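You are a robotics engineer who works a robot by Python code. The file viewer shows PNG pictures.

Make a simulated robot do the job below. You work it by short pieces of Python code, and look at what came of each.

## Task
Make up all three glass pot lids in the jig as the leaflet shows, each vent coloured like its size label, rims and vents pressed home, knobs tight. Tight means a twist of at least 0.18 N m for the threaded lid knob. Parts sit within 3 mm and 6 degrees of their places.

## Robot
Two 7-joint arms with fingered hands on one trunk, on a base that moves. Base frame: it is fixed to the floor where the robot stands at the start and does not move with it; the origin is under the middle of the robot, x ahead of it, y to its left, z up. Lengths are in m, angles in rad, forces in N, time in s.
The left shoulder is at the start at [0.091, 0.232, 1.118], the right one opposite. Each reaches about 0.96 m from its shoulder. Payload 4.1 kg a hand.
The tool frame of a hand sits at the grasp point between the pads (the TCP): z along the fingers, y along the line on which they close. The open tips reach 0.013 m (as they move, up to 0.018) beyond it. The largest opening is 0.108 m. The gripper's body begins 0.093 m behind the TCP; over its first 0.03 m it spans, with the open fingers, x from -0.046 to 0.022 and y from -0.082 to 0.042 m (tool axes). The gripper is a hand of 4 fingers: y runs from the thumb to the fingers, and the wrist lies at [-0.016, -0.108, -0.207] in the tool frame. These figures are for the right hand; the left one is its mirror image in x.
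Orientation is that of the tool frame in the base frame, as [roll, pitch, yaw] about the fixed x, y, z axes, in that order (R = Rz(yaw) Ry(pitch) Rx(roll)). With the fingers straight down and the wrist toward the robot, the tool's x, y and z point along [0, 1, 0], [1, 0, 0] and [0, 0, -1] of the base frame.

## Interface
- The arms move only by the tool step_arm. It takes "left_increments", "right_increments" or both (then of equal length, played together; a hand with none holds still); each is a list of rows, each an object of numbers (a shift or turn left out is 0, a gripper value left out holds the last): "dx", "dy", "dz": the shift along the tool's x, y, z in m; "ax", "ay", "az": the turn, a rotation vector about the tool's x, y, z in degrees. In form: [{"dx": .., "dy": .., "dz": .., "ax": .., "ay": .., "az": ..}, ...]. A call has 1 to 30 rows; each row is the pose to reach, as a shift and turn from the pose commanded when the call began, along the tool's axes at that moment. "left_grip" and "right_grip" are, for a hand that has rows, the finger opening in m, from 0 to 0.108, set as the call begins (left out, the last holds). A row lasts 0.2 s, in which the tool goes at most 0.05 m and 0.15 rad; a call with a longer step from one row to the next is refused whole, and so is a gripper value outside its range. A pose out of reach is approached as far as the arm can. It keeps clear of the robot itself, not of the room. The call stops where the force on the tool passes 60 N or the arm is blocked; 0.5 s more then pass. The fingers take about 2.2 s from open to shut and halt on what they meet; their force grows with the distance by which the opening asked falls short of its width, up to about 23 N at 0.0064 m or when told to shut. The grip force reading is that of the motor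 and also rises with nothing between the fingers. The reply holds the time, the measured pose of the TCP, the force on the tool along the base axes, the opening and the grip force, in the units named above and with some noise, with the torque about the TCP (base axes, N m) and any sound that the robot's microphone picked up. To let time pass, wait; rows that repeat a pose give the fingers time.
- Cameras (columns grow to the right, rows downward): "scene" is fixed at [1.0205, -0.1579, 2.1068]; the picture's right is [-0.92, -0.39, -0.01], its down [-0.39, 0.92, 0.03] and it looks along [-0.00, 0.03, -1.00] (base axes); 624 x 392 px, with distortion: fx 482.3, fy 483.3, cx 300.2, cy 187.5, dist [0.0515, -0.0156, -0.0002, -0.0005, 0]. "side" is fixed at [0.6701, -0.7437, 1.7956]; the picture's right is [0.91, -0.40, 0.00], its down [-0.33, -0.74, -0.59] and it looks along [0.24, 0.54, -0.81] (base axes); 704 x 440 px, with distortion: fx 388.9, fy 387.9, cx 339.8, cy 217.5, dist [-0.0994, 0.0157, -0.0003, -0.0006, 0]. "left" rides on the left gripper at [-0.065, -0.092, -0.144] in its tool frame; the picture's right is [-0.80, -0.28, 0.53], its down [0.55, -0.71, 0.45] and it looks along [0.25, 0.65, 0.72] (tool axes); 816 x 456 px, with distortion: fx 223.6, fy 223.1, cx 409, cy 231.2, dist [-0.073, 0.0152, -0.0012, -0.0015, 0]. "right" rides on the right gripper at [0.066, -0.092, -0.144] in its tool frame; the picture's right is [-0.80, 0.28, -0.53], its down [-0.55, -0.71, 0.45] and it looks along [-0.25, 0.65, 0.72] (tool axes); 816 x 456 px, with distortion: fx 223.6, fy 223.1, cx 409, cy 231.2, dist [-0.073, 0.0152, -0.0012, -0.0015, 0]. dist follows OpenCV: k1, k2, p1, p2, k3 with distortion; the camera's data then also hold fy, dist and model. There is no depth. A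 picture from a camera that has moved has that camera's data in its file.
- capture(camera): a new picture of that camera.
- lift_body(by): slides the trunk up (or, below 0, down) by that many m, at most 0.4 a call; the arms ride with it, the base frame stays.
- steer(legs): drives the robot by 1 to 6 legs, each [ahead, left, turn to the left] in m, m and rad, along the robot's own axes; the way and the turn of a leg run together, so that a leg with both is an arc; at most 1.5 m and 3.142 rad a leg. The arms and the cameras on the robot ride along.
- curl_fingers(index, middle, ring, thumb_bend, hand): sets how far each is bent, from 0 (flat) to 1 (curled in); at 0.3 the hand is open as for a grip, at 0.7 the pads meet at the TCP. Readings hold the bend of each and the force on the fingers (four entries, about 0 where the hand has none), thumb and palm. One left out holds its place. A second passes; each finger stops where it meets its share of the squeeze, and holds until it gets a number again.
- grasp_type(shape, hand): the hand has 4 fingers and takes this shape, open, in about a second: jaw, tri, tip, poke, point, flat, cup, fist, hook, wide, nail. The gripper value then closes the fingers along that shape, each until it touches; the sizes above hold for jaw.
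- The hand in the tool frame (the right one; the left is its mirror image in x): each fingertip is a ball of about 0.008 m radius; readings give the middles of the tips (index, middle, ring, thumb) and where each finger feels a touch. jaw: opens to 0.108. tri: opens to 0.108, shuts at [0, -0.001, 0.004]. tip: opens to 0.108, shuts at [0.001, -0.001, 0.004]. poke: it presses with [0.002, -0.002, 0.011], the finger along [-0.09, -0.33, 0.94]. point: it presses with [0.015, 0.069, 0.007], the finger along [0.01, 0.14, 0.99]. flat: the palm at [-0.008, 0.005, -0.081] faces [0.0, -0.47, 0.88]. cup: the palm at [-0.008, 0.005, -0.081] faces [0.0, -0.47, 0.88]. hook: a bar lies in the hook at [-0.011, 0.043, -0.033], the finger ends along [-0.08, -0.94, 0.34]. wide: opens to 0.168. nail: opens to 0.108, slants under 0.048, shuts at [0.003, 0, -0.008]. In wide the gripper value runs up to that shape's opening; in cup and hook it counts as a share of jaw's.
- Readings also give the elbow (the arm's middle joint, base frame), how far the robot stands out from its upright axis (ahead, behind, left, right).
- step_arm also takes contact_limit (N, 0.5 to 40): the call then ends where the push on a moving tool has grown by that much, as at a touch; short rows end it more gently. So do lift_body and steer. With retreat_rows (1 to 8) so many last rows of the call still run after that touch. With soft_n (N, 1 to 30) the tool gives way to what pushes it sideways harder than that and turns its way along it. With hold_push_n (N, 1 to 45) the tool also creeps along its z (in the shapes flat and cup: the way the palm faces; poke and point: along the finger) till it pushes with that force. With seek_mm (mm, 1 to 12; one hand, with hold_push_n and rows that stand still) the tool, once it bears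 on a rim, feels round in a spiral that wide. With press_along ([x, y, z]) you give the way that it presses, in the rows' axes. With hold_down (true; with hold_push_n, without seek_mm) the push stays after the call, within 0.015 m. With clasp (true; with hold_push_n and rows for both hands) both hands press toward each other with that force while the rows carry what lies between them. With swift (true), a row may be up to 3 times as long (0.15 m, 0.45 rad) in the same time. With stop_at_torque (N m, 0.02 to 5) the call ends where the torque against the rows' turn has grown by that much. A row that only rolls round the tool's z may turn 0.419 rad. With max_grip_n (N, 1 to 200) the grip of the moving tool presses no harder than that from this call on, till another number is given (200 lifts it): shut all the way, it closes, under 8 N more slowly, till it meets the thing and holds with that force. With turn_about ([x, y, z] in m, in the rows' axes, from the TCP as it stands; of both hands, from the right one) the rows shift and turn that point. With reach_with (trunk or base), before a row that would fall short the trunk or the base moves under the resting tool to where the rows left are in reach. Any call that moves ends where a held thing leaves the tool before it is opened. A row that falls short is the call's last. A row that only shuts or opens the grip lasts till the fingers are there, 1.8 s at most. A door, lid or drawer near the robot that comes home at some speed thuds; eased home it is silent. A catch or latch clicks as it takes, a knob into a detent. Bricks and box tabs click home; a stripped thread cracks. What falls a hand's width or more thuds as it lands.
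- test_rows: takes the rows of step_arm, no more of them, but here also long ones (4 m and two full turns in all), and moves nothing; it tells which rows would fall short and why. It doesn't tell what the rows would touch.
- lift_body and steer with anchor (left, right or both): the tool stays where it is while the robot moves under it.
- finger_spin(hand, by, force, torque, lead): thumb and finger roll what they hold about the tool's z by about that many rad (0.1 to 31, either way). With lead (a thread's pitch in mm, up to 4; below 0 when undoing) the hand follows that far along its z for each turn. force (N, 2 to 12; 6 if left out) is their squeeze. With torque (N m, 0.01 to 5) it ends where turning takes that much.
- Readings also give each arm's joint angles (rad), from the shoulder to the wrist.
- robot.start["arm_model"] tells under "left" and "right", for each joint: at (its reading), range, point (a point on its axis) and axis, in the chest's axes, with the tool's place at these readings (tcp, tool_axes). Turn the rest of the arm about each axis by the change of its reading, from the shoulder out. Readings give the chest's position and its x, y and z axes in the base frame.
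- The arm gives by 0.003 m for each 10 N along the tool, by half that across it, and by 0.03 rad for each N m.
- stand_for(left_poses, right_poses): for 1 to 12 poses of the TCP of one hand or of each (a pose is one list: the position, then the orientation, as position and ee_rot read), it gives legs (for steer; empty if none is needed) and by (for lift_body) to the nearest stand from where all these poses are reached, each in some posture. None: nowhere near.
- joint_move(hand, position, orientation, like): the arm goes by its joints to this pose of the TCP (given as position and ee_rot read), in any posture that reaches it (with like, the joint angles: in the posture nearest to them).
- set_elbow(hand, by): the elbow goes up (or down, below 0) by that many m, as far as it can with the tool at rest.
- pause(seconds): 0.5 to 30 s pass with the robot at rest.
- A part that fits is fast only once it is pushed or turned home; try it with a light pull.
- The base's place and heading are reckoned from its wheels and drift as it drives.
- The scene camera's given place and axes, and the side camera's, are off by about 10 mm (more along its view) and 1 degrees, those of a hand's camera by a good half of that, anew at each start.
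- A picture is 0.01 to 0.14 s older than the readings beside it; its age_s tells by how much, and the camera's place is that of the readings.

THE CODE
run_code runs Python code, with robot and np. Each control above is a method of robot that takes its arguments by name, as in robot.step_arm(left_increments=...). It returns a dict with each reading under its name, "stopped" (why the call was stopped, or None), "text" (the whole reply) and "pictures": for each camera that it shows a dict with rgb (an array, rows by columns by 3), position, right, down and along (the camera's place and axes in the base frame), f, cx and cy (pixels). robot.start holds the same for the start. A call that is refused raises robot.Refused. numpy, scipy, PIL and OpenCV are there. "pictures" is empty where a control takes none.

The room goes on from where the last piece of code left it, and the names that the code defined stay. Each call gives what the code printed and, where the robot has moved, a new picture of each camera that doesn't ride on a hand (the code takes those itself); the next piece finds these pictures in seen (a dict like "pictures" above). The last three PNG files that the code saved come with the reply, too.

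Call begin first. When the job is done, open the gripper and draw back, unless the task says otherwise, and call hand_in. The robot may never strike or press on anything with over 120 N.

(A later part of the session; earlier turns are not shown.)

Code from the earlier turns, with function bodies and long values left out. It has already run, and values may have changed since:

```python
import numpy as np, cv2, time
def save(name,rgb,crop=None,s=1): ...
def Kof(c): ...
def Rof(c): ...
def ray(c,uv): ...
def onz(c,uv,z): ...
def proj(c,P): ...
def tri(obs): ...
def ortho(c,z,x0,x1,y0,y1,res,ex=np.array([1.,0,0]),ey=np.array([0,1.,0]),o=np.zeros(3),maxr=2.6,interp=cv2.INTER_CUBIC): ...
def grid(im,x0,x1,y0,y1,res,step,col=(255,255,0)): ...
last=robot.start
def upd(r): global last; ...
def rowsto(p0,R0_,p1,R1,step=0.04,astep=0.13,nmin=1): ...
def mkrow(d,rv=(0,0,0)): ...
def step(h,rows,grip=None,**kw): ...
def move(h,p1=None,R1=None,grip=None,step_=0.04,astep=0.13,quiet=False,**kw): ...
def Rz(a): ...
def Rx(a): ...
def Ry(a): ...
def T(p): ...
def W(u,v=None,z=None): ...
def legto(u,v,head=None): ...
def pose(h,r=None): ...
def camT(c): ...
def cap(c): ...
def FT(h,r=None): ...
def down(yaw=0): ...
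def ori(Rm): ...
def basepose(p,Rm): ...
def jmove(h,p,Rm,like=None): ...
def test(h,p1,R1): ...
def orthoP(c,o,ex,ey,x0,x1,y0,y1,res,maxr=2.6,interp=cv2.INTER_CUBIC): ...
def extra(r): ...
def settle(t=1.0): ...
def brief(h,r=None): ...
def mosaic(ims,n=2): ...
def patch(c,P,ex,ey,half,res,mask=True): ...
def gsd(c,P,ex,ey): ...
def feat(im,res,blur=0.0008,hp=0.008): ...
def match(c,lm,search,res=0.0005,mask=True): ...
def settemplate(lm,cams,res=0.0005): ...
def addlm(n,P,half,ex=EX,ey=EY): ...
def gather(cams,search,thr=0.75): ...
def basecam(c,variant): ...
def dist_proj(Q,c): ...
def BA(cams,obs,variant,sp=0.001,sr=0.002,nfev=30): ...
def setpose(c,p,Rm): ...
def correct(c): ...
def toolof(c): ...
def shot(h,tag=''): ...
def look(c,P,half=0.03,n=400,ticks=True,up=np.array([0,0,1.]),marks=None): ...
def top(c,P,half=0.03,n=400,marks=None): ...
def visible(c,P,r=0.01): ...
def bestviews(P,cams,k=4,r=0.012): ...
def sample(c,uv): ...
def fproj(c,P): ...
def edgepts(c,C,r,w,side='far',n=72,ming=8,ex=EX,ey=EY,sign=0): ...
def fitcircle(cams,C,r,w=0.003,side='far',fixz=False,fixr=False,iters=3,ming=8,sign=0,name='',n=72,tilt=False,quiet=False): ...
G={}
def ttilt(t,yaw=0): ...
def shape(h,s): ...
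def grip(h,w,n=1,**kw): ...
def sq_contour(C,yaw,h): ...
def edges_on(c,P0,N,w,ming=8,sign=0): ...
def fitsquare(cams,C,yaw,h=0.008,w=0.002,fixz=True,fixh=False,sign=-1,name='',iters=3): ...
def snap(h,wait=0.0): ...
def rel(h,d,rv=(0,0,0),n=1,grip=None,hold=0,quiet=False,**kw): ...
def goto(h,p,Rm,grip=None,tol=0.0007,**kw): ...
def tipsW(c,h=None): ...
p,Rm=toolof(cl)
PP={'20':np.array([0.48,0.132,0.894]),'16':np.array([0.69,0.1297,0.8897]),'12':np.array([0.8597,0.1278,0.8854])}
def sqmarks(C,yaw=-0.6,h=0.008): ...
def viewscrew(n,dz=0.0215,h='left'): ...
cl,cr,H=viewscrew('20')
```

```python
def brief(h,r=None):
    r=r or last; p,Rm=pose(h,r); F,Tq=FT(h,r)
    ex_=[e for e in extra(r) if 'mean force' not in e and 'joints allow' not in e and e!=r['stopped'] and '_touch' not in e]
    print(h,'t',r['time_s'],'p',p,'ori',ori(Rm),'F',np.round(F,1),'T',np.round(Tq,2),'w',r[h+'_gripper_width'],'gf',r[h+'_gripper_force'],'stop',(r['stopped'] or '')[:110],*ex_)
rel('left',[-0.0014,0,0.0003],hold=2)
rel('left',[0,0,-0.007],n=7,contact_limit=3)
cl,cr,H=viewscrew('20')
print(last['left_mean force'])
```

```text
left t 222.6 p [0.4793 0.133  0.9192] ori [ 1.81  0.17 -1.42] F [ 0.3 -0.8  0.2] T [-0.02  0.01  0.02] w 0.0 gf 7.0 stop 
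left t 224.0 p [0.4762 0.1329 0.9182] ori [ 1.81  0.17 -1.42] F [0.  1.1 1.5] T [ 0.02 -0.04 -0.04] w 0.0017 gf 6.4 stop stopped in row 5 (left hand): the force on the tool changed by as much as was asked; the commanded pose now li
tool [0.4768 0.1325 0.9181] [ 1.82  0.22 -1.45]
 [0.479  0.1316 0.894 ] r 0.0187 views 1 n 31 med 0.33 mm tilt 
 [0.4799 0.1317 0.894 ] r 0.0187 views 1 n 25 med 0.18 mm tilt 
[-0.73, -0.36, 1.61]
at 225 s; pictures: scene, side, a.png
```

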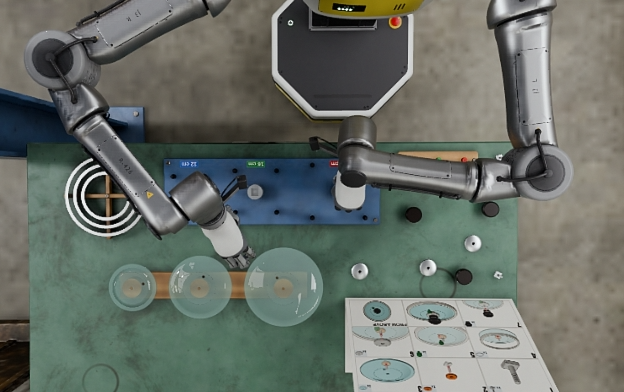

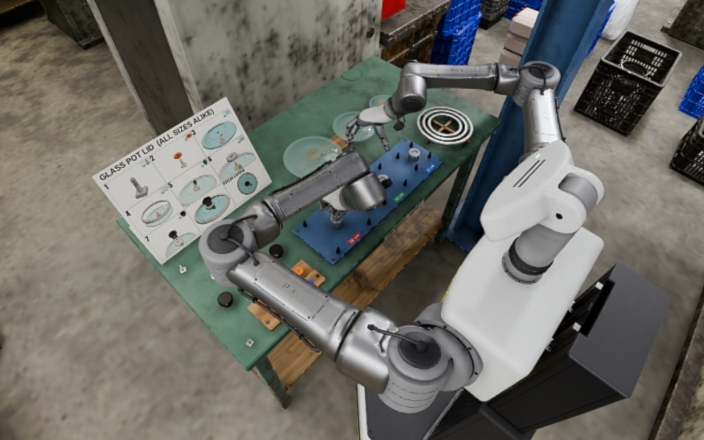

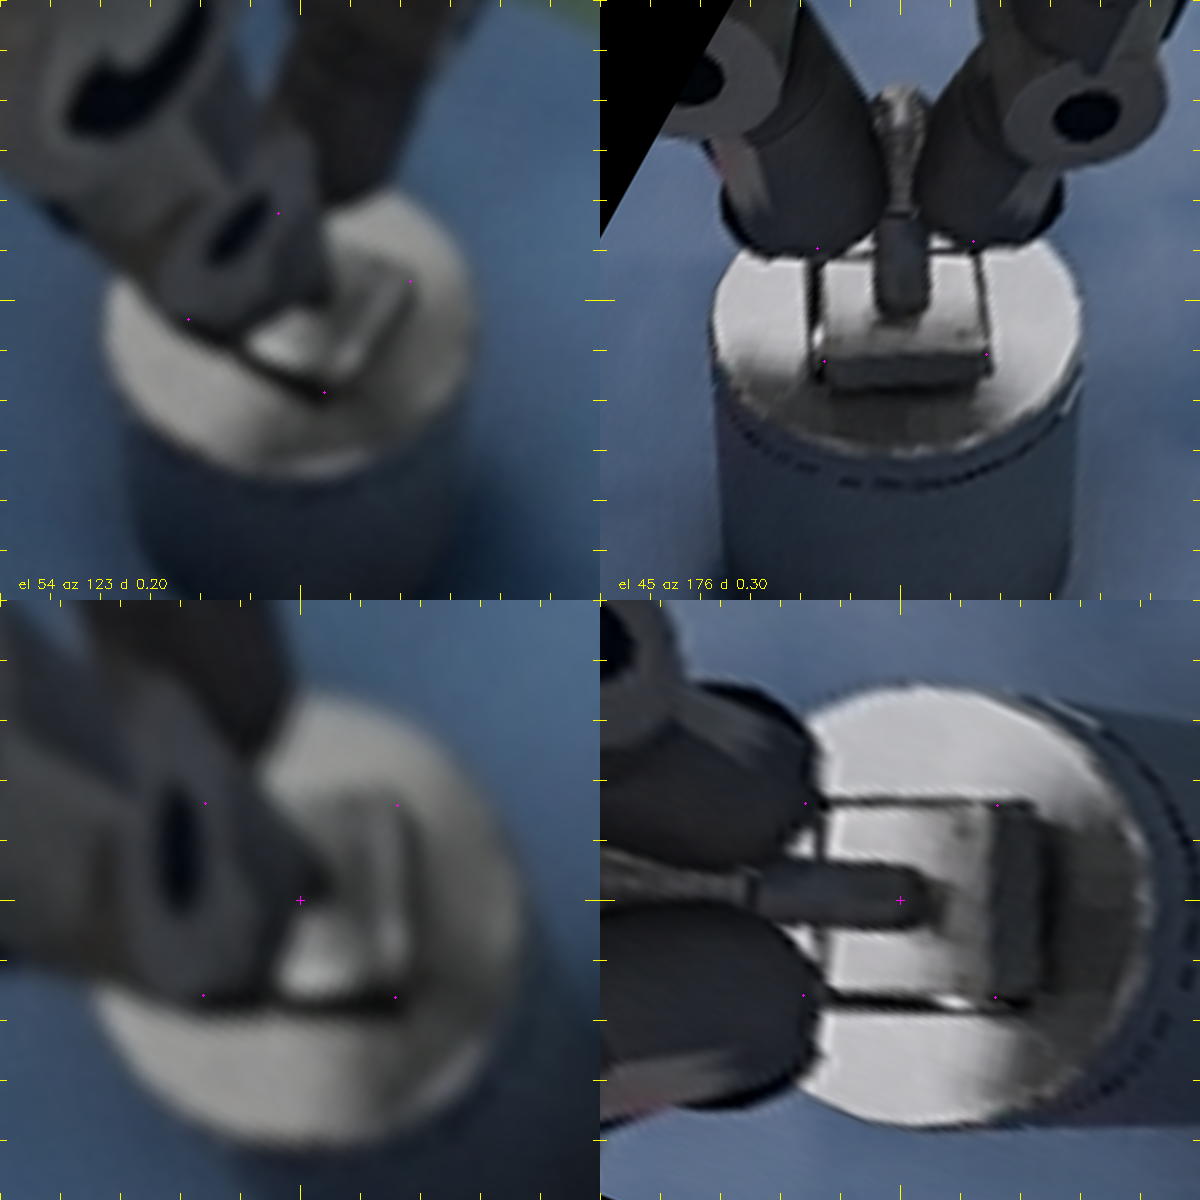

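```python
rel('left',[0,0,0.006],n=3,hold=1)
cl,cr,H=viewscrew('20')
```

```text
left t 225.6 p [0.4781 0.1318 0.9232] ori [ 1.81  0.17 -1.42] F [-0.9  0.2  0. ] T [ 0.02 -0.04 -0.03] w 0.0005 gf 7.2 stop 
tool [0.4777 0.1323 0.9229] [ 1.78  0.22 -1.46]
 [0.4796 0.1319 0.894 ] r 0.0187 views 1 n 37 med 0.38 mm tilt 
 [0.4795 0.1317 0.894 ] r 0.0187 views 1 n 31 med 0.19 mm tilt
at 226 s; pictures: scene, side, a.png
```

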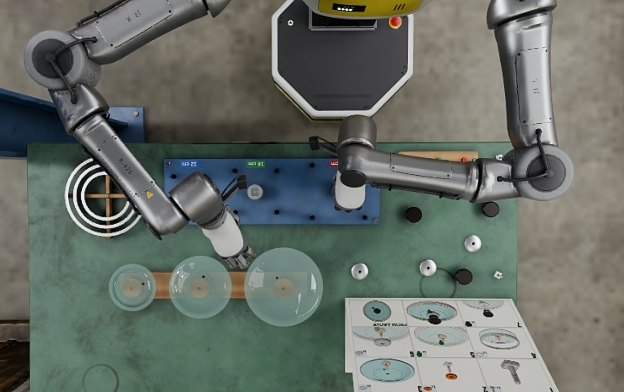

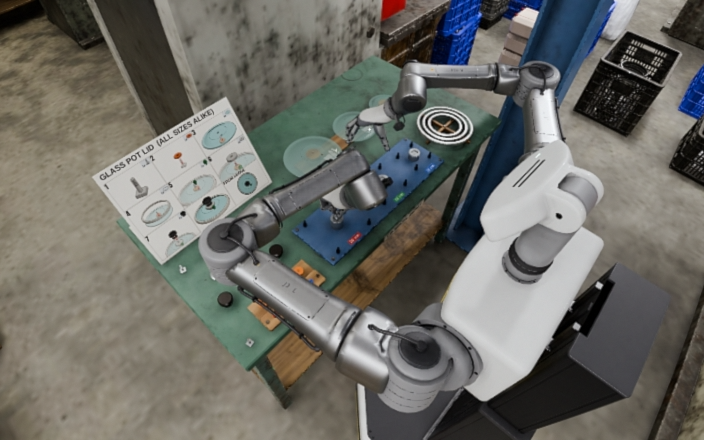

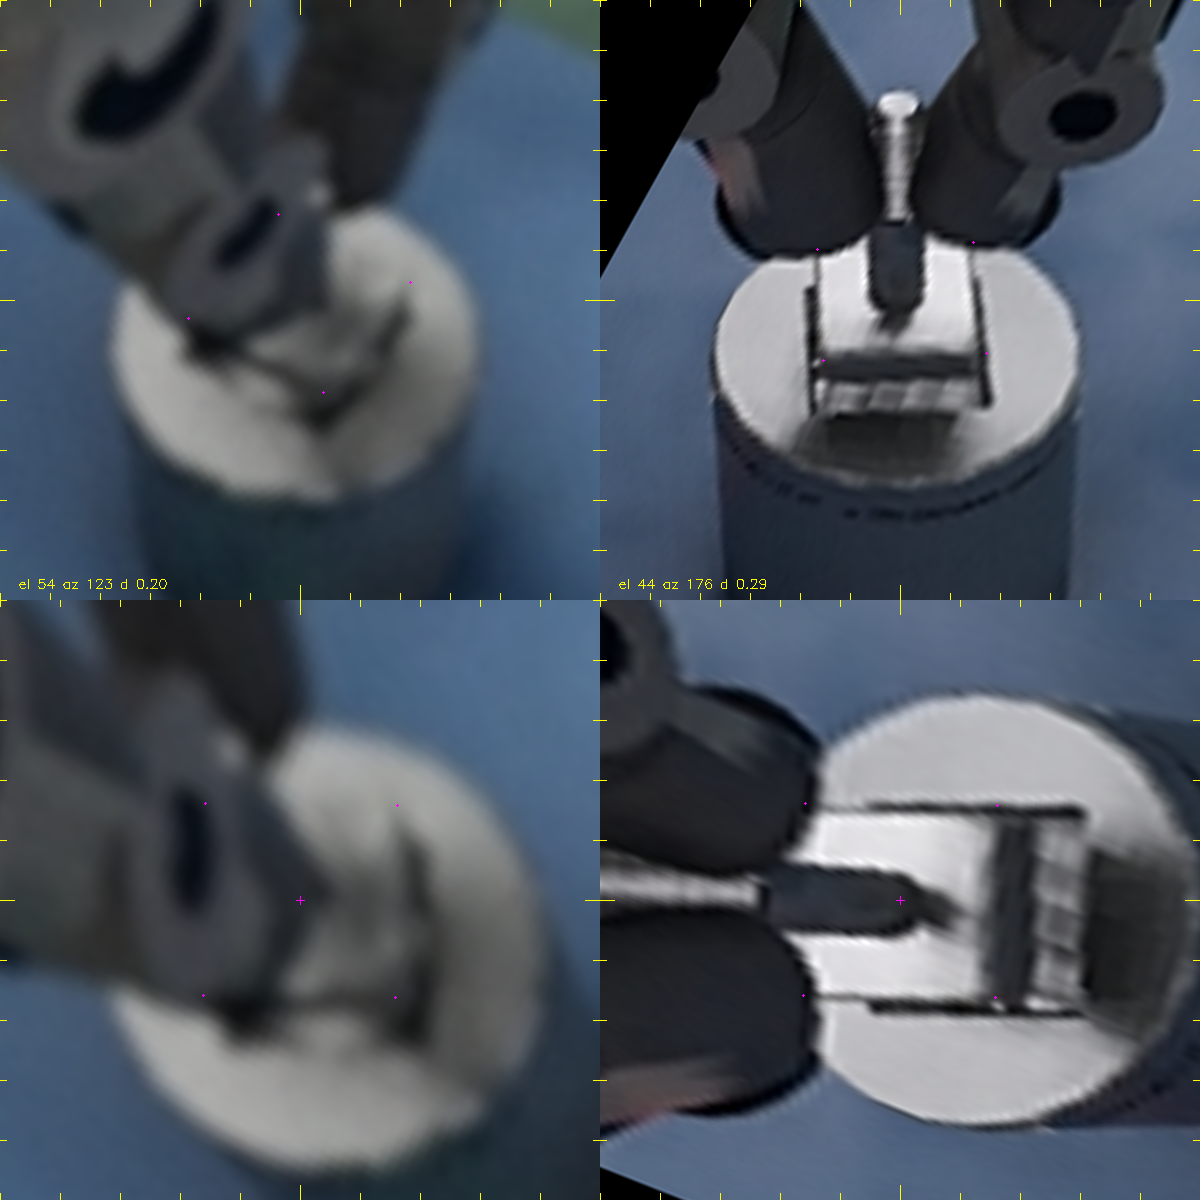

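```python
rel('left',[-0.0003,0,-0.003],n=3,contact_limit=3)
cl,cr,H=viewscrew('20')
```

```text
left t 227.4 p [0.4775 0.1328 0.92  ] ori [ 1.81  0.17 -1.42] F [ 0.6 -0.1 -0.1] T [-0.   -0.01 -0.01] w 0.0005 gf 6.5 stop 
tool [0.4778 0.1326 0.9196] [ 1.81  0.2  -1.43]
 [0.4794 0.1315 0.894 ] r 0.0187 views 1 n 36 med 0.29 mm tilt 
 [0.4797 0.1316 0.894 ] r 0.0187 views 1 n 28 med 0.24 mm tilt
at 228 s; pictures: scene, side, a.png
```

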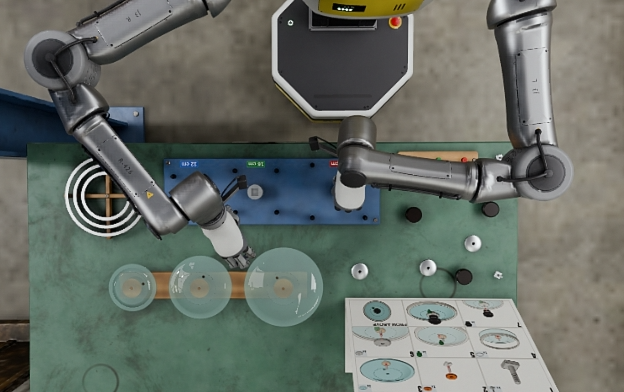

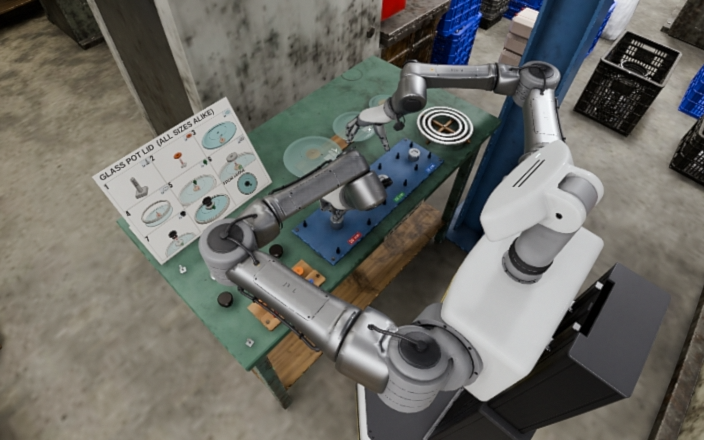

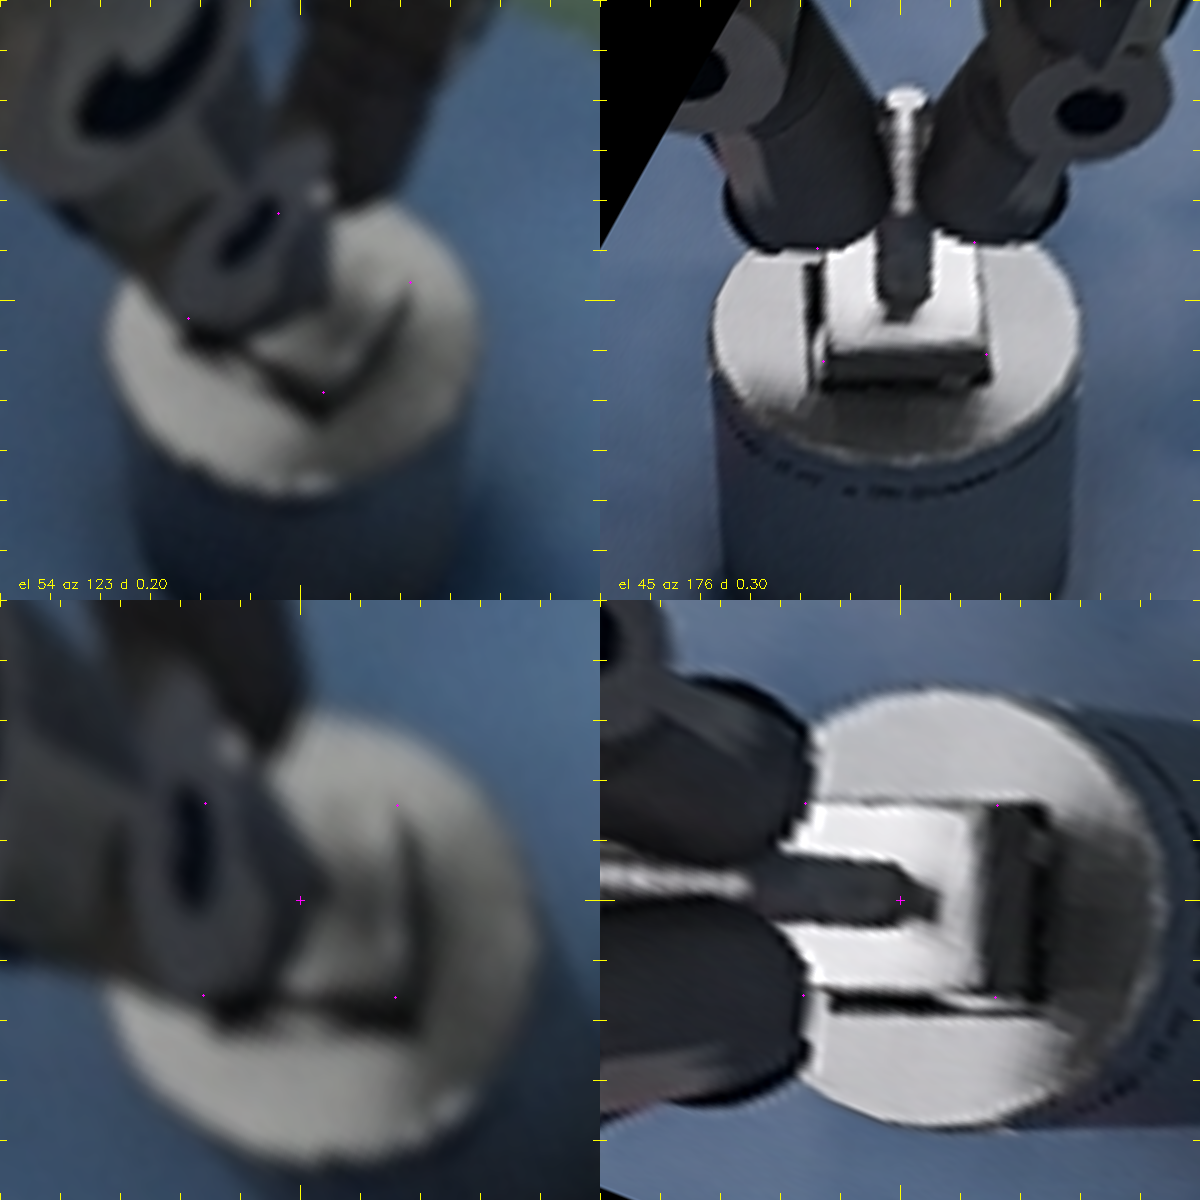

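```python
rel('left',[0.0002,-0.0006,0],hold=1)
rel('left',[0,0,-0.007],n=7,contact_limit=3)
cl,cr,H=viewscrew('20');print(last['left_mean force'])
```

```text
left t 228.6 p [0.4776 0.1327 0.9201] ori [ 1.81  0.17 -1.42] F [ 0.6  0.6 -0.2] T [-0.04  0.01 -0.03] w 0.0005 gf 7.2 stop 
left t 230.7 p [0.4775 0.1322 0.9138] ori [ 1.81  0.17 -1.42] F [ 1.1 -0.3  1.6] T [-0.   -0.03  0.01] w 0.0007 gf 7.1 stop stopped in row 7 (left hand): the force on the tool changed by as much as was asked; the commanded pose now li
tool [0.4774 0.1323 0.9142] [ 1.83  0.2  -1.42]
 [0.48   0.1314 0.894 ] r 0.0187 views 1 n 29 med 0.30 mm tilt 
 [0.4796 0.1316 0.894 ] r 0.0187 views 1 n 24 med 0.21 mm tilt 
[0.59, -0.02, 1.07]
at 231 s; pictures: scene, side, a.png
```

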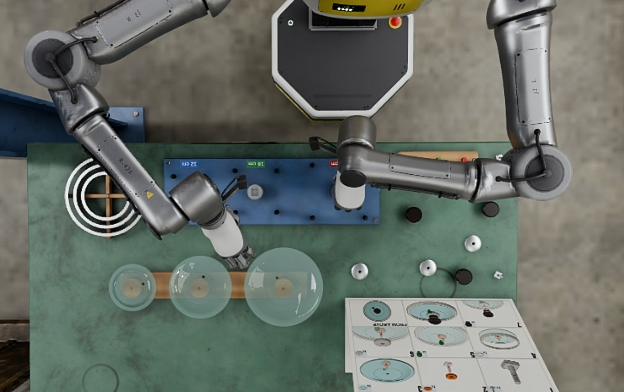

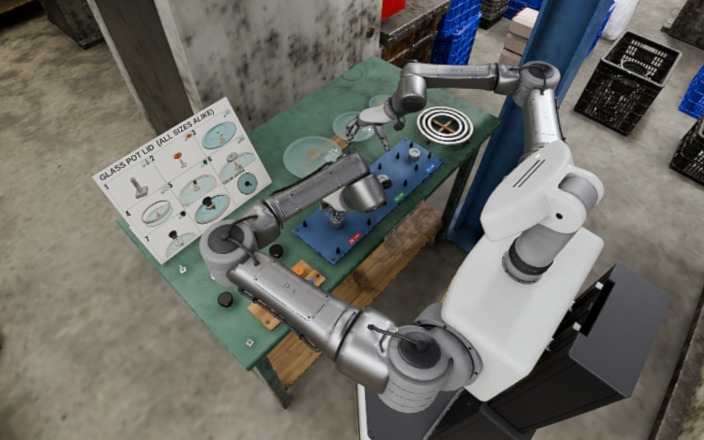

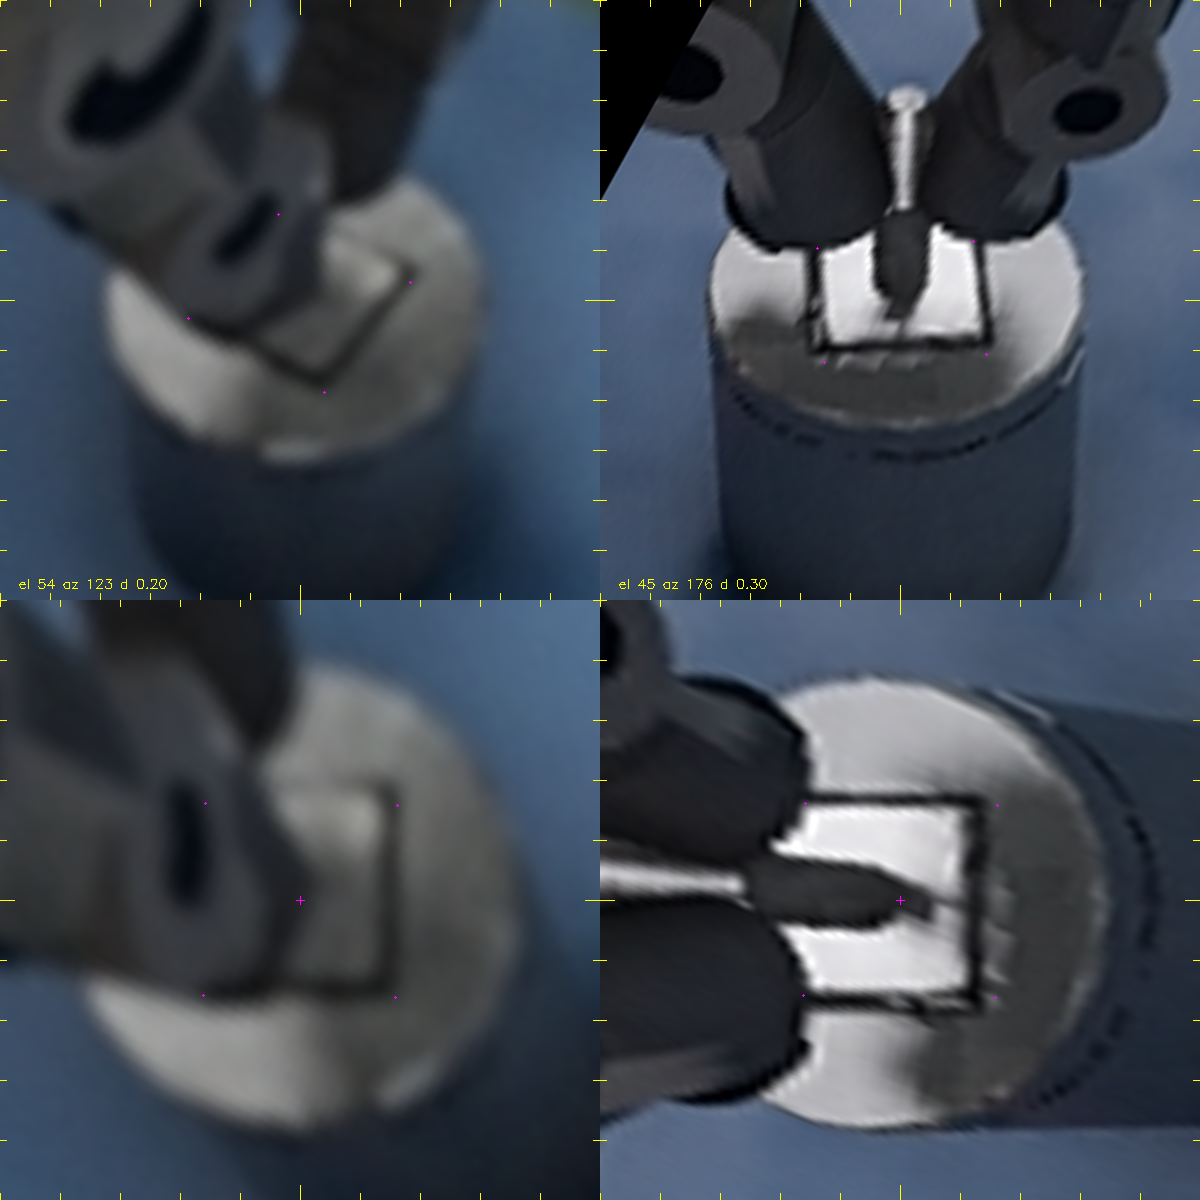

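```python
grip('left',0.025,3);rel('left',[0,0,0.06],n=4)
cr=snap('right',0.3);im0=look(cr,PP['20']+[0,0,0.008],0.03,400)
def hoverscrew(n,yaw):
    C=G[n][0];Rm=down(yaw)
    move('left',[C[0],C[1],0.97],Rm,grip=0.028,quiet=True)
    goto('left',np.array([C[0],C[1],0.915])-Rm@np.array([-0.001,-0.0005,0]),Rm)
    cl=snap('left',0.5);p,Rm=toolof(cl)
    s=fitsquare([cl],[C[0],C[1],0.8537],G[n][1],0.008,fixh=True)
    d=s[0]-(p+Rm@np.array([-0.001,-0.0005,0]));print('offset',d[:2])
    rel('left',[d[0],d[1],0.8745-p[2]],n=4,contact_limit=5)
    cl=snap('left',0.6);p,Rm=toolof(cl)
    s=fitsquare([cl],[C[0],C[1],0.8537],G[n][1],0.008,fixh=True)
    d=s[0]-(p+Rm@np.array([-0.001,-0.0005,0]));print('offset',d[:2],p)
    return cl,d
cl,d=hoverscrew('s0',8)
save('a.png',mosaic([im0,look(cl,G['s0'][0]+[0,0,0.012],0.04,400,marks=tipsW(cl))]))
```

```text
left t 234.6 p [0.4773 0.1341 0.9738] ori [ 1.81  0.17 -1.42] F [0.2 0.3 0.4] T [-0.   -0.03  0.01] w 0.0236 gf 0.0 stop 
Traceback (most recent call last):
  File "code34", line 3, in <module>
    cr=snap('right',0.3);im0=look(cr,PP['20']+[0,0,0.008],0.03,400)
  File "code24", line 37, in snap
    if wait: settle(wait)
             ~~~~~~^^^^^^
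  File "code12", line 2, in settle
    def settle(t=1.0): return upd(robot.pause(seconds=t))
                                  ~~~~~~~~~~~^^^^^^^^^^^
Refused: 0.3 is not a number from 0.5 to 30
at 235 s; pictures: scene, side
```

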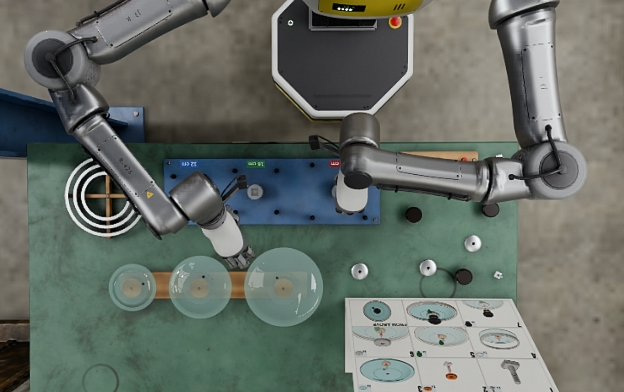

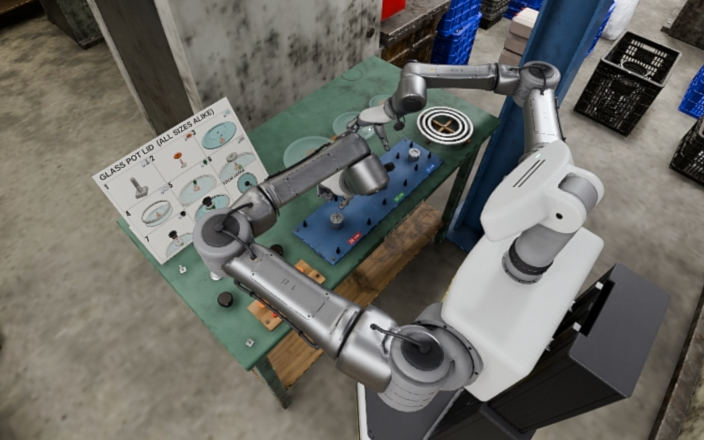

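```python
cr=snap('right',0.5);im0=look(cr,PP['20']+[0,0,0.008],0.03,400)
def hoverscrew(n,yaw):
    C=G[n][0];Rm=down(yaw)
    move('left',[C[0],C[1],0.97],Rm,grip=0.028,quiet=True)
    goto('left',np.array([C[0],C[1],0.915])-Rm@np.array([-0.001,-0.0005,0]),Rm)
    cl=snap('left',0.5);p,Rm=toolof(cl)
    s=fitsquare([cl],[C[0],C[1],0.8537],G[n][1],0.008,fixh=True)
    d=s[0]-(p+Rm@np.array([-0.001,-0.0005,0]));print('offset',d[:2])
    rel('left',[d[0],d[1],0.8745-p[2]],n=4,contact_limit=5)
    cl=snap('left',0.6);p,Rm=toolof(cl)
    s=fitsquare([cl],[C[0],C[1],0.8537],G[n][1],0.008,fixh=True)
    d=s[0]-(p+Rm@np.array([-0.001,-0.0005,0]));print('offset',d[:2],p)
    return cl,d
cl,d=hoverscrew('s0',8)
save('a.png',mosaic([im0,look(cl,G['s0'][0]+[0,0,0.012],0.04,400,marks=tipsW(cl))]))
```

```text
left t 242.1 p [0.0721 0.0512 0.9172] ori [ 0.03 -0.23  7.69] F [ 0.7 -0.3 -0.1] T [ 0.05 -0.   -0.02] w 0.0262 gf 0.0 stop 
 [0.0732 0.0523 0.8537] yaw 17.5 h 0.0080 n 34 med 0.18
offset [0.0006 0.0004]
left t 244.7 p [0.0748 0.0518 0.873 ] ori [ 0.03 -0.29  7.69] F [ 0.3 -0.2  0.6] T [-0.02  0.03  0.02] w 0.0262 gf 0.2 stop 
 [0.0756 0.052  0.8537] yaw 18.5 h 0.0080 n 35 med 0.24
offset [-0.0001  0.0003] [0.0746 0.0521 0.8736]
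at 245 s; pictures: scene, side, a.png
```

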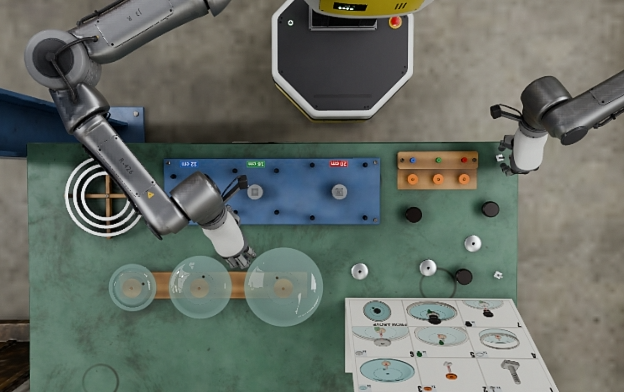

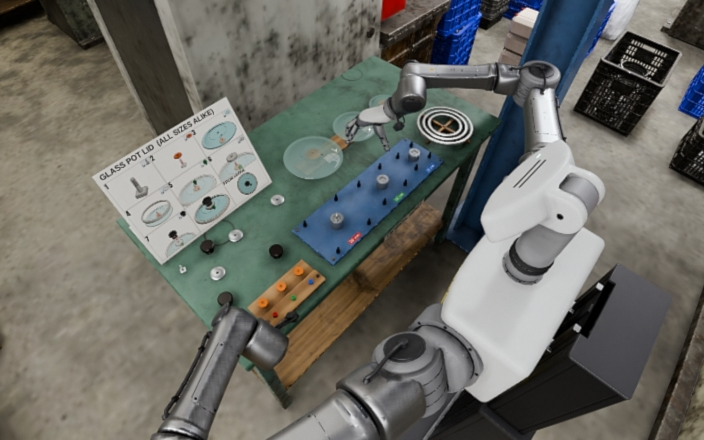

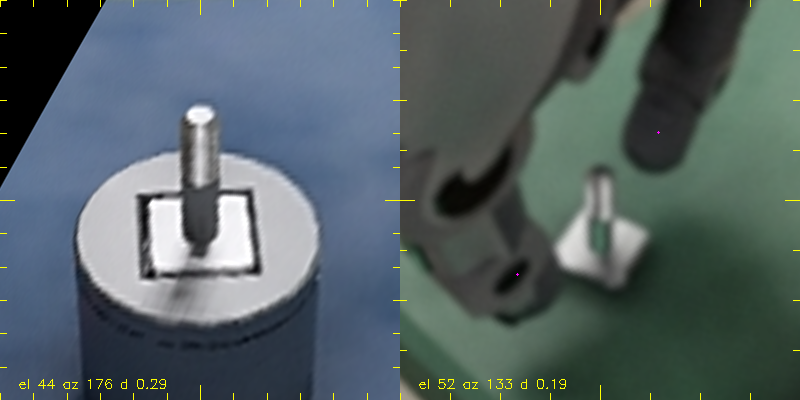

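```python
def pinch(h,pre,f,lift=0.06):
    grip(h,pre,3); r=grip(h,0.0,3,max_grip_n=f);brief(h);print(r[h+'_fingertips'],r[h+'_finger forces'])
    if lift: rel(h,[0,0,lift],n=int(lift/0.008));print(last[h+'_finger forces'])
pinch('left',0.013,7)
move('right',[0.92,0.20,0.96],down(0))
move('left',[0.1,0.1,0.97],down(0),quiet=True)
move('left',[0.688,0.13,0.97],down(-4),quiet=True)
goto('left',[0.688,0.13,0.920],Rx(1.5)@down(-4))
def viewscrew(n,dz=0.0205,h='left'):
    o='right' if h=='left' else 'left'
    cl=snap(h,0.6);cr=snap(o);p,Rm=toolof(cl);print('tool',p,ori(Rm))
    H=np.array([*PP[n][:2],p[2]-dz])
    for c in(cl,cr): 
        q=fitcircle([c],PP[n],0.0187,0.002,fixz=True,fixr=True,quiet=True); c['position']=c['position']+PP[n]-q[0]
    save('a.png',mosaic([look(cr,H,0.025,500,marks=sqmarks(H)),top(cr,H,0.025,500,marks=sqmarks(H)),top(cl,H,0.025,500,marks=sqmarks(H))],3))
    return cl,cr,H
cl,cr,H=viewscrew('16')
```

```text
left t 248.3 p [0.0749 0.0515 0.8733] ori [ 0.03 -0.29  7.69] F [ 0.8 -0.5  1.1] T [-0.02  0.01  0.  ] w 0.0032 gf 6.6 stop 
[[-0.003, 0.0073, 0.0048], [0.01, -0.0037, -0.057], [0.0278, -0.0078, -0.066], [-0.0008, -0.0103, 0.0029]] [5.8, 0.2, 0.0, 0.1, 5.8, 0.1]
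left t 250.1 p [0.0761 0.0519 0.9341] ori [ 0.03 -0.23  7.69] F [ 0.5  0.2 -0.4] T [0.01 0.03 0.01] w 0.0024 gf 6.4 stop 
[6.1, 0.0, 0.0, 0.1, 6.2, 0.0]
right t 252.5 p [0.9191 0.1997 0.9612] ori [ 0.15 -0.11  0.3 ] F [ 0.9  0.8 -0.4] T [0.02 0.05 0.05] w 0.1076 gf 0.1 stop 
left t 261.1 p [0.687  0.1295 0.9204] ori [ 1.58  0.23 -4.06] F [-0.3  0.2  1. ] T [-0.04  0.01  0.  ] w 0.0023 gf 7.0 stop 
tool [0.6873 0.1293 0.9206] [ 1.64  0.26 -4.05]
at 262 s; pictures: scene, side, a.png
```

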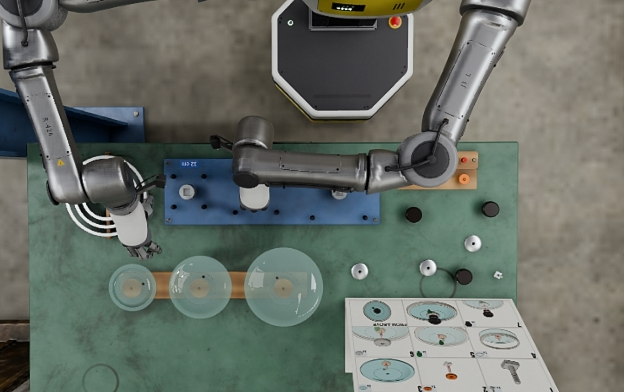

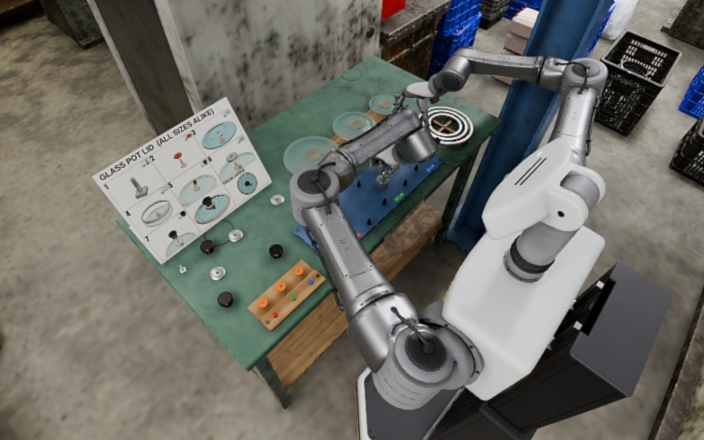

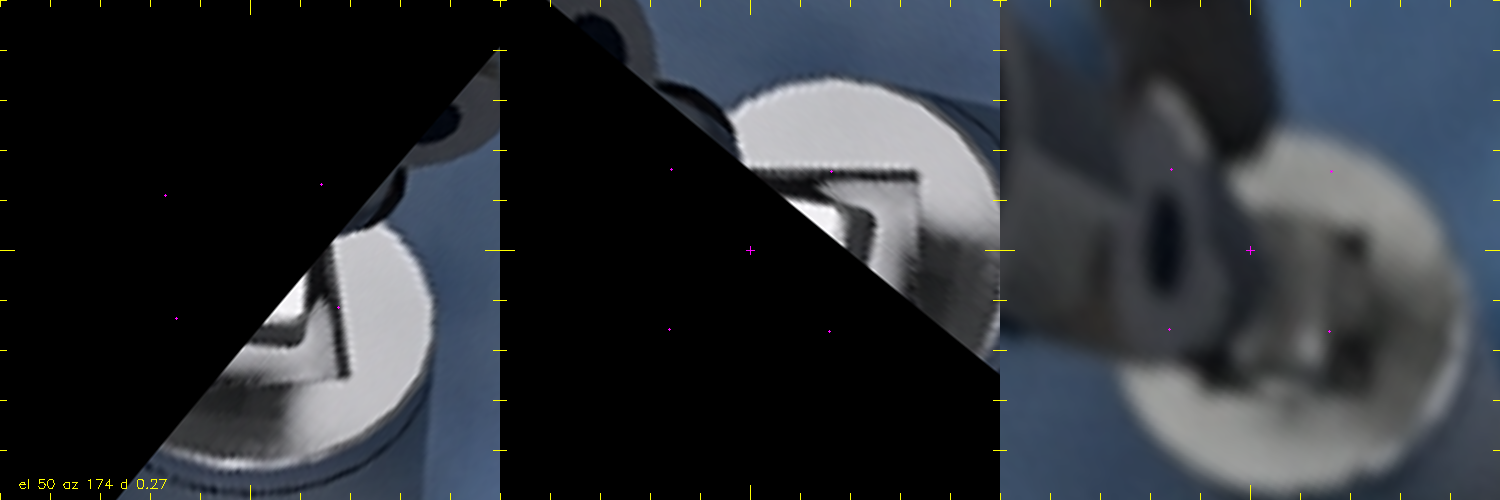

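```python
print(test('right',[0.87,0.20,0.96],Ry(15)@down(8))[:150])
move('right',[0.87,0.20,0.96],Ry(15)@down(8));print(last['right_joint angles'])
cl,cr,H=viewscrew('16')
```

```text
right hand would fall short: row 1 (row 1: joint 7 at its end (1 is at the shoulder); short by 0.029 m and 0.157 rad; another posture of the arm reach
right t 263.5 p [0.8869 0.1979 0.9615] ori [1.01 9.63 4.14] F [-0.1  0.8  0.1] T [-0.01  0.    0.02] w 0.1076 gf 0.0 stop  right hand out of reach, approached as far as the arm can: row 3 (row 3: joint 7 at its end (1 is at the shoulder); short by 0.016 m and 0.122 rad)
[0.499, 1.573, -0.471, 1.623, -1.457, 0.895, -3.002]
tool [0.6873 0.1294 0.9207] [ 1.64  0.26 -4.05]
at 264 s; pictures: scene, side, a.png
```

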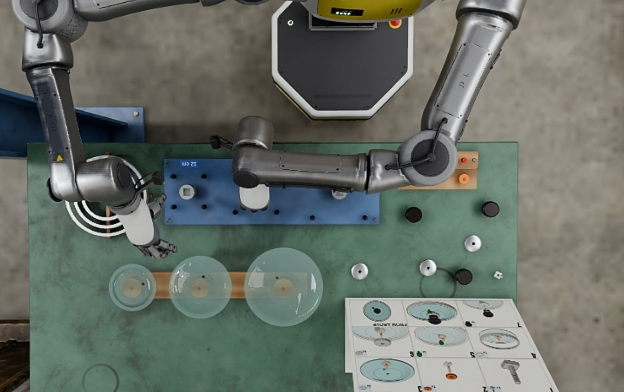

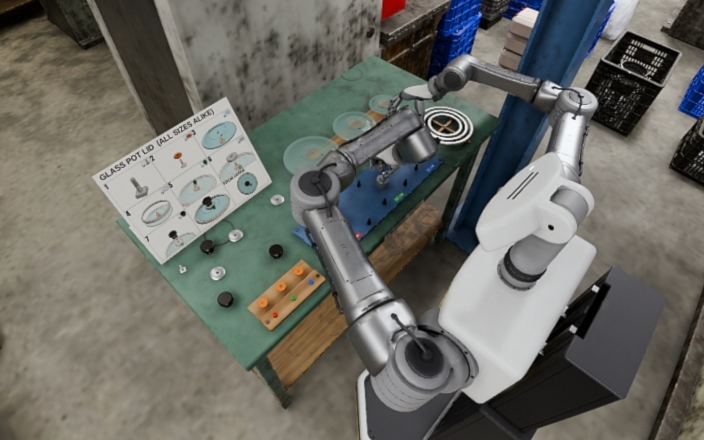

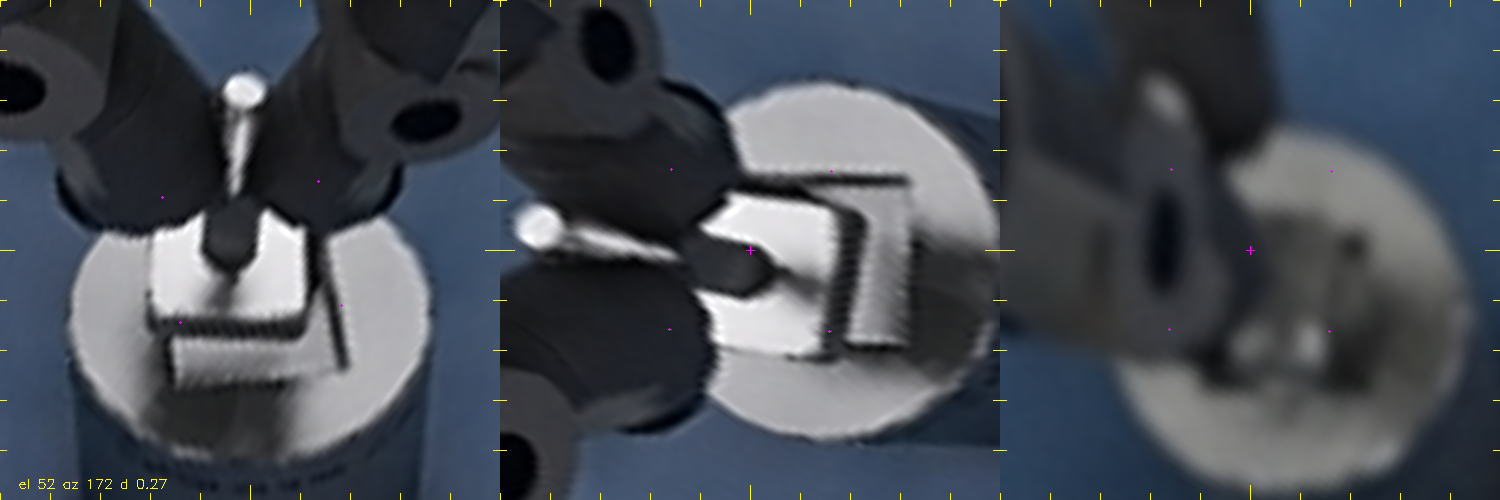

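```python
rel('left',[0,0.0011,-0.003],[3.0,0,5.2],n=2)
cl,cr,H=viewscrew('16')
```

```text
left t 265.0 p [0.6889 0.1317 0.9169] ori [4.67 0.34 1.44] F [ 0.7 -0.3  0.5] T [-0.02 -0.02  0.03] w 0.0032 gf 6.6 stop 
tool [0.6889 0.1308 0.917 ] [4.71 0.39 1.4 ]
at 266 s; pictures: scene, side, a.png
```

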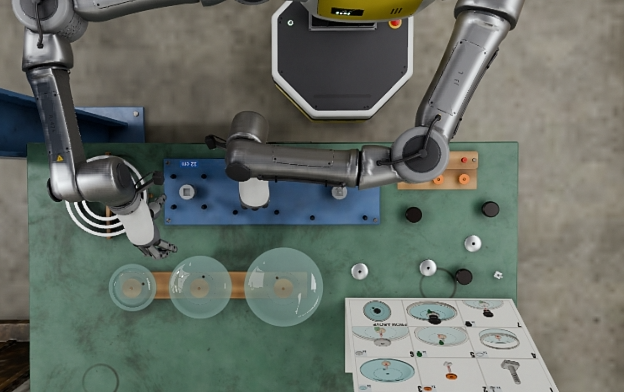

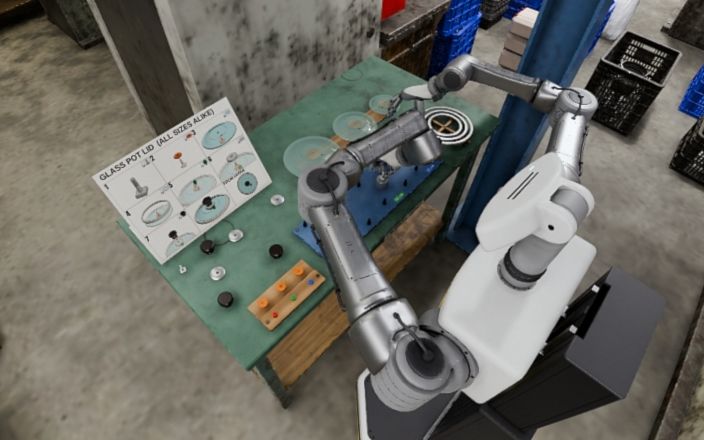

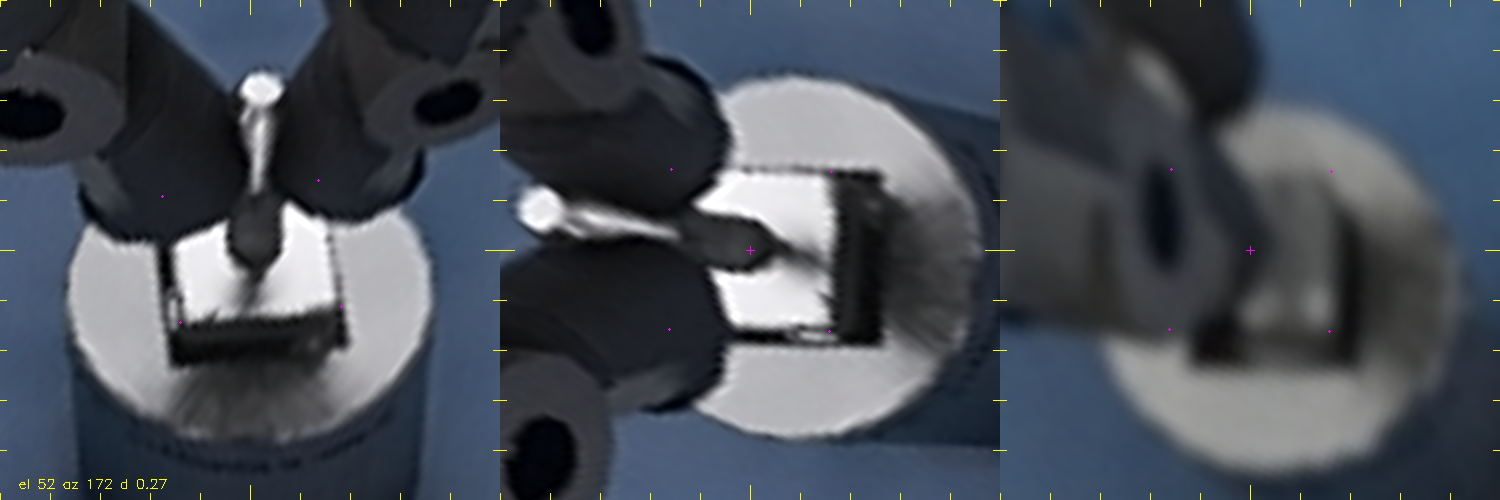

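```python
rel('left',[0,-0.0002,-0.009],n=9,contact_limit=3)
cl,cr,H=viewscrew('16');print(last['left_mean force'])
```

```text
left t 268.4 p [0.6881 0.13   0.9111] ori [4.73 0.4  1.44] F [-0.2 -0.9  1.8] T [ 0.02  0.02 -0.03] w 0.0019 gf 7.3 stop stopped in row 9 (left hand): the force on the tool changed by as much as was asked; the commanded pose now li
tool [0.6889 0.1306 0.9107] [4.74 0.41 1.41]
[-0.07, -0.69, 1.42]
at 269 s; pictures: scene, side, a.png
```

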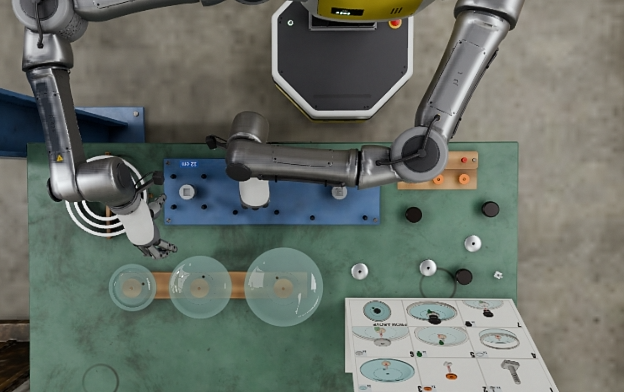

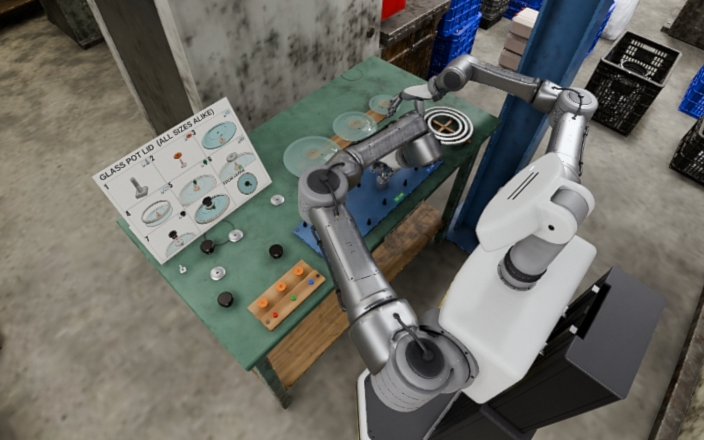

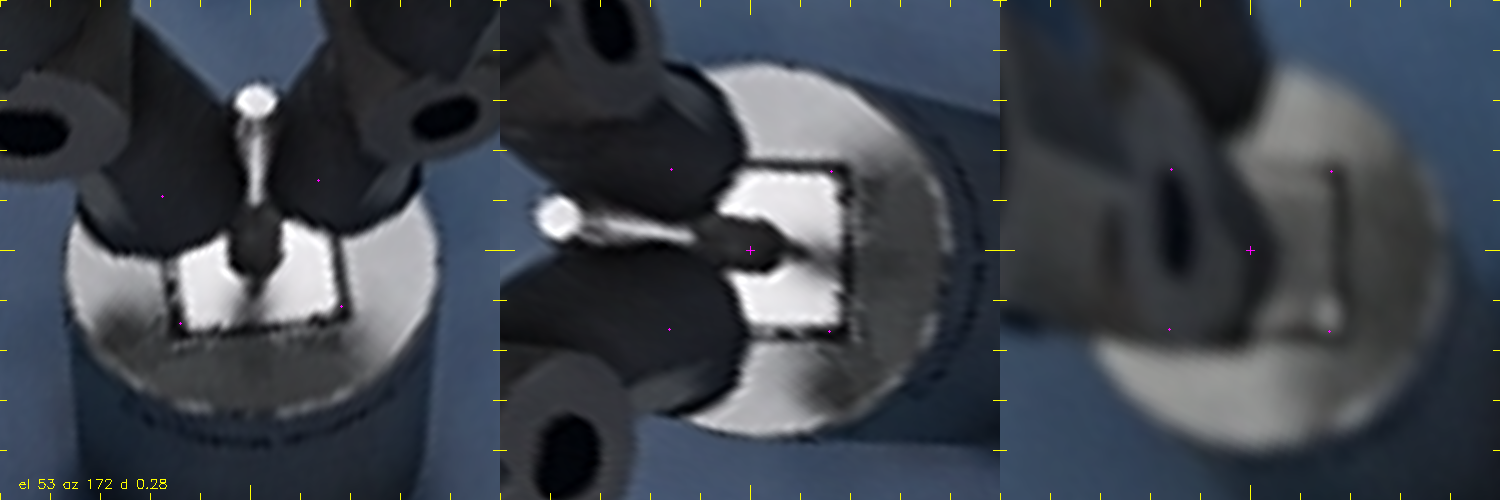

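```python
grip('left',0.025,3);rel('left',[0,0,0.06],n=4)
cr=snap('right',0.5);im0=look(cr,PP['16']+[0,0,0.008],0.03,400)
print(last['chest axes'],last['chest position'])
move('right',[1.07,0.13,0.97],down(-18));print(last['right_joint angles'])
move('left',[0.3,0.22,0.98],down(10),quiet=True)
cl,d=hoverscrew('s1',28)
save('a.png',mosaic([im0,look(cl,G['s1'][0]+[0,0,0.012],0.04,400,marks=tipsW(cl))]))
```

```text
left t 271.9 p [0.6877 0.1308 0.9724] ori [4.73 0.4  1.44] F [ 1.  -0.3  1.2] T [0.   0.01 0.01] w 0.0255 gf 0.1 stop 
[[-0.3795, 0.9252, -0.0037], [-0.9252, -0.3795, 0.0032], [0.0015, 0.0046, 1.0]] [1.0906, -0.6361, 1.1407]
right t 274.0 p [1.0704 0.1292 0.9685] ori [  0.09  -0.11 -17.92] F [ 0.2 -0.5 -0.7] T [0.   0.01 0.04] w 0.1076 gf 0.1 stop 
[0.14, 1.955, -0.496, 1.52, -1.264, 0.62, -2.969]
left t 281.5 p [0.0782 0.3499 0.9129] ori [-0.09 -0.11 28.09] F [-0.9  0.  -0.4] T [0.03 0.01 0.  ] w 0.0279 gf 0.0 stop 
 [0.0795 0.349  0.8537] yaw -25.5 h 0.0080 n 34 med 0.21
offset [ 0.0004 -0.0005]
left t 283.9 p [0.076  0.35   0.8751] ori [ 0.15  0.34 27.74] F [ 0.6 -0.5  0.4] T [ 0.04 -0.01 -0.01] w 0.0279 gf 0.1 stop 
 [0.0789 0.3492 0.8537] yaw -23.4 h 0.0080 n 34 med 0.25
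offset [ 0.0018 -0.0009] [0.076  0.3501 0.8753]
at 285 s; pictures: scene, side, a.png
```

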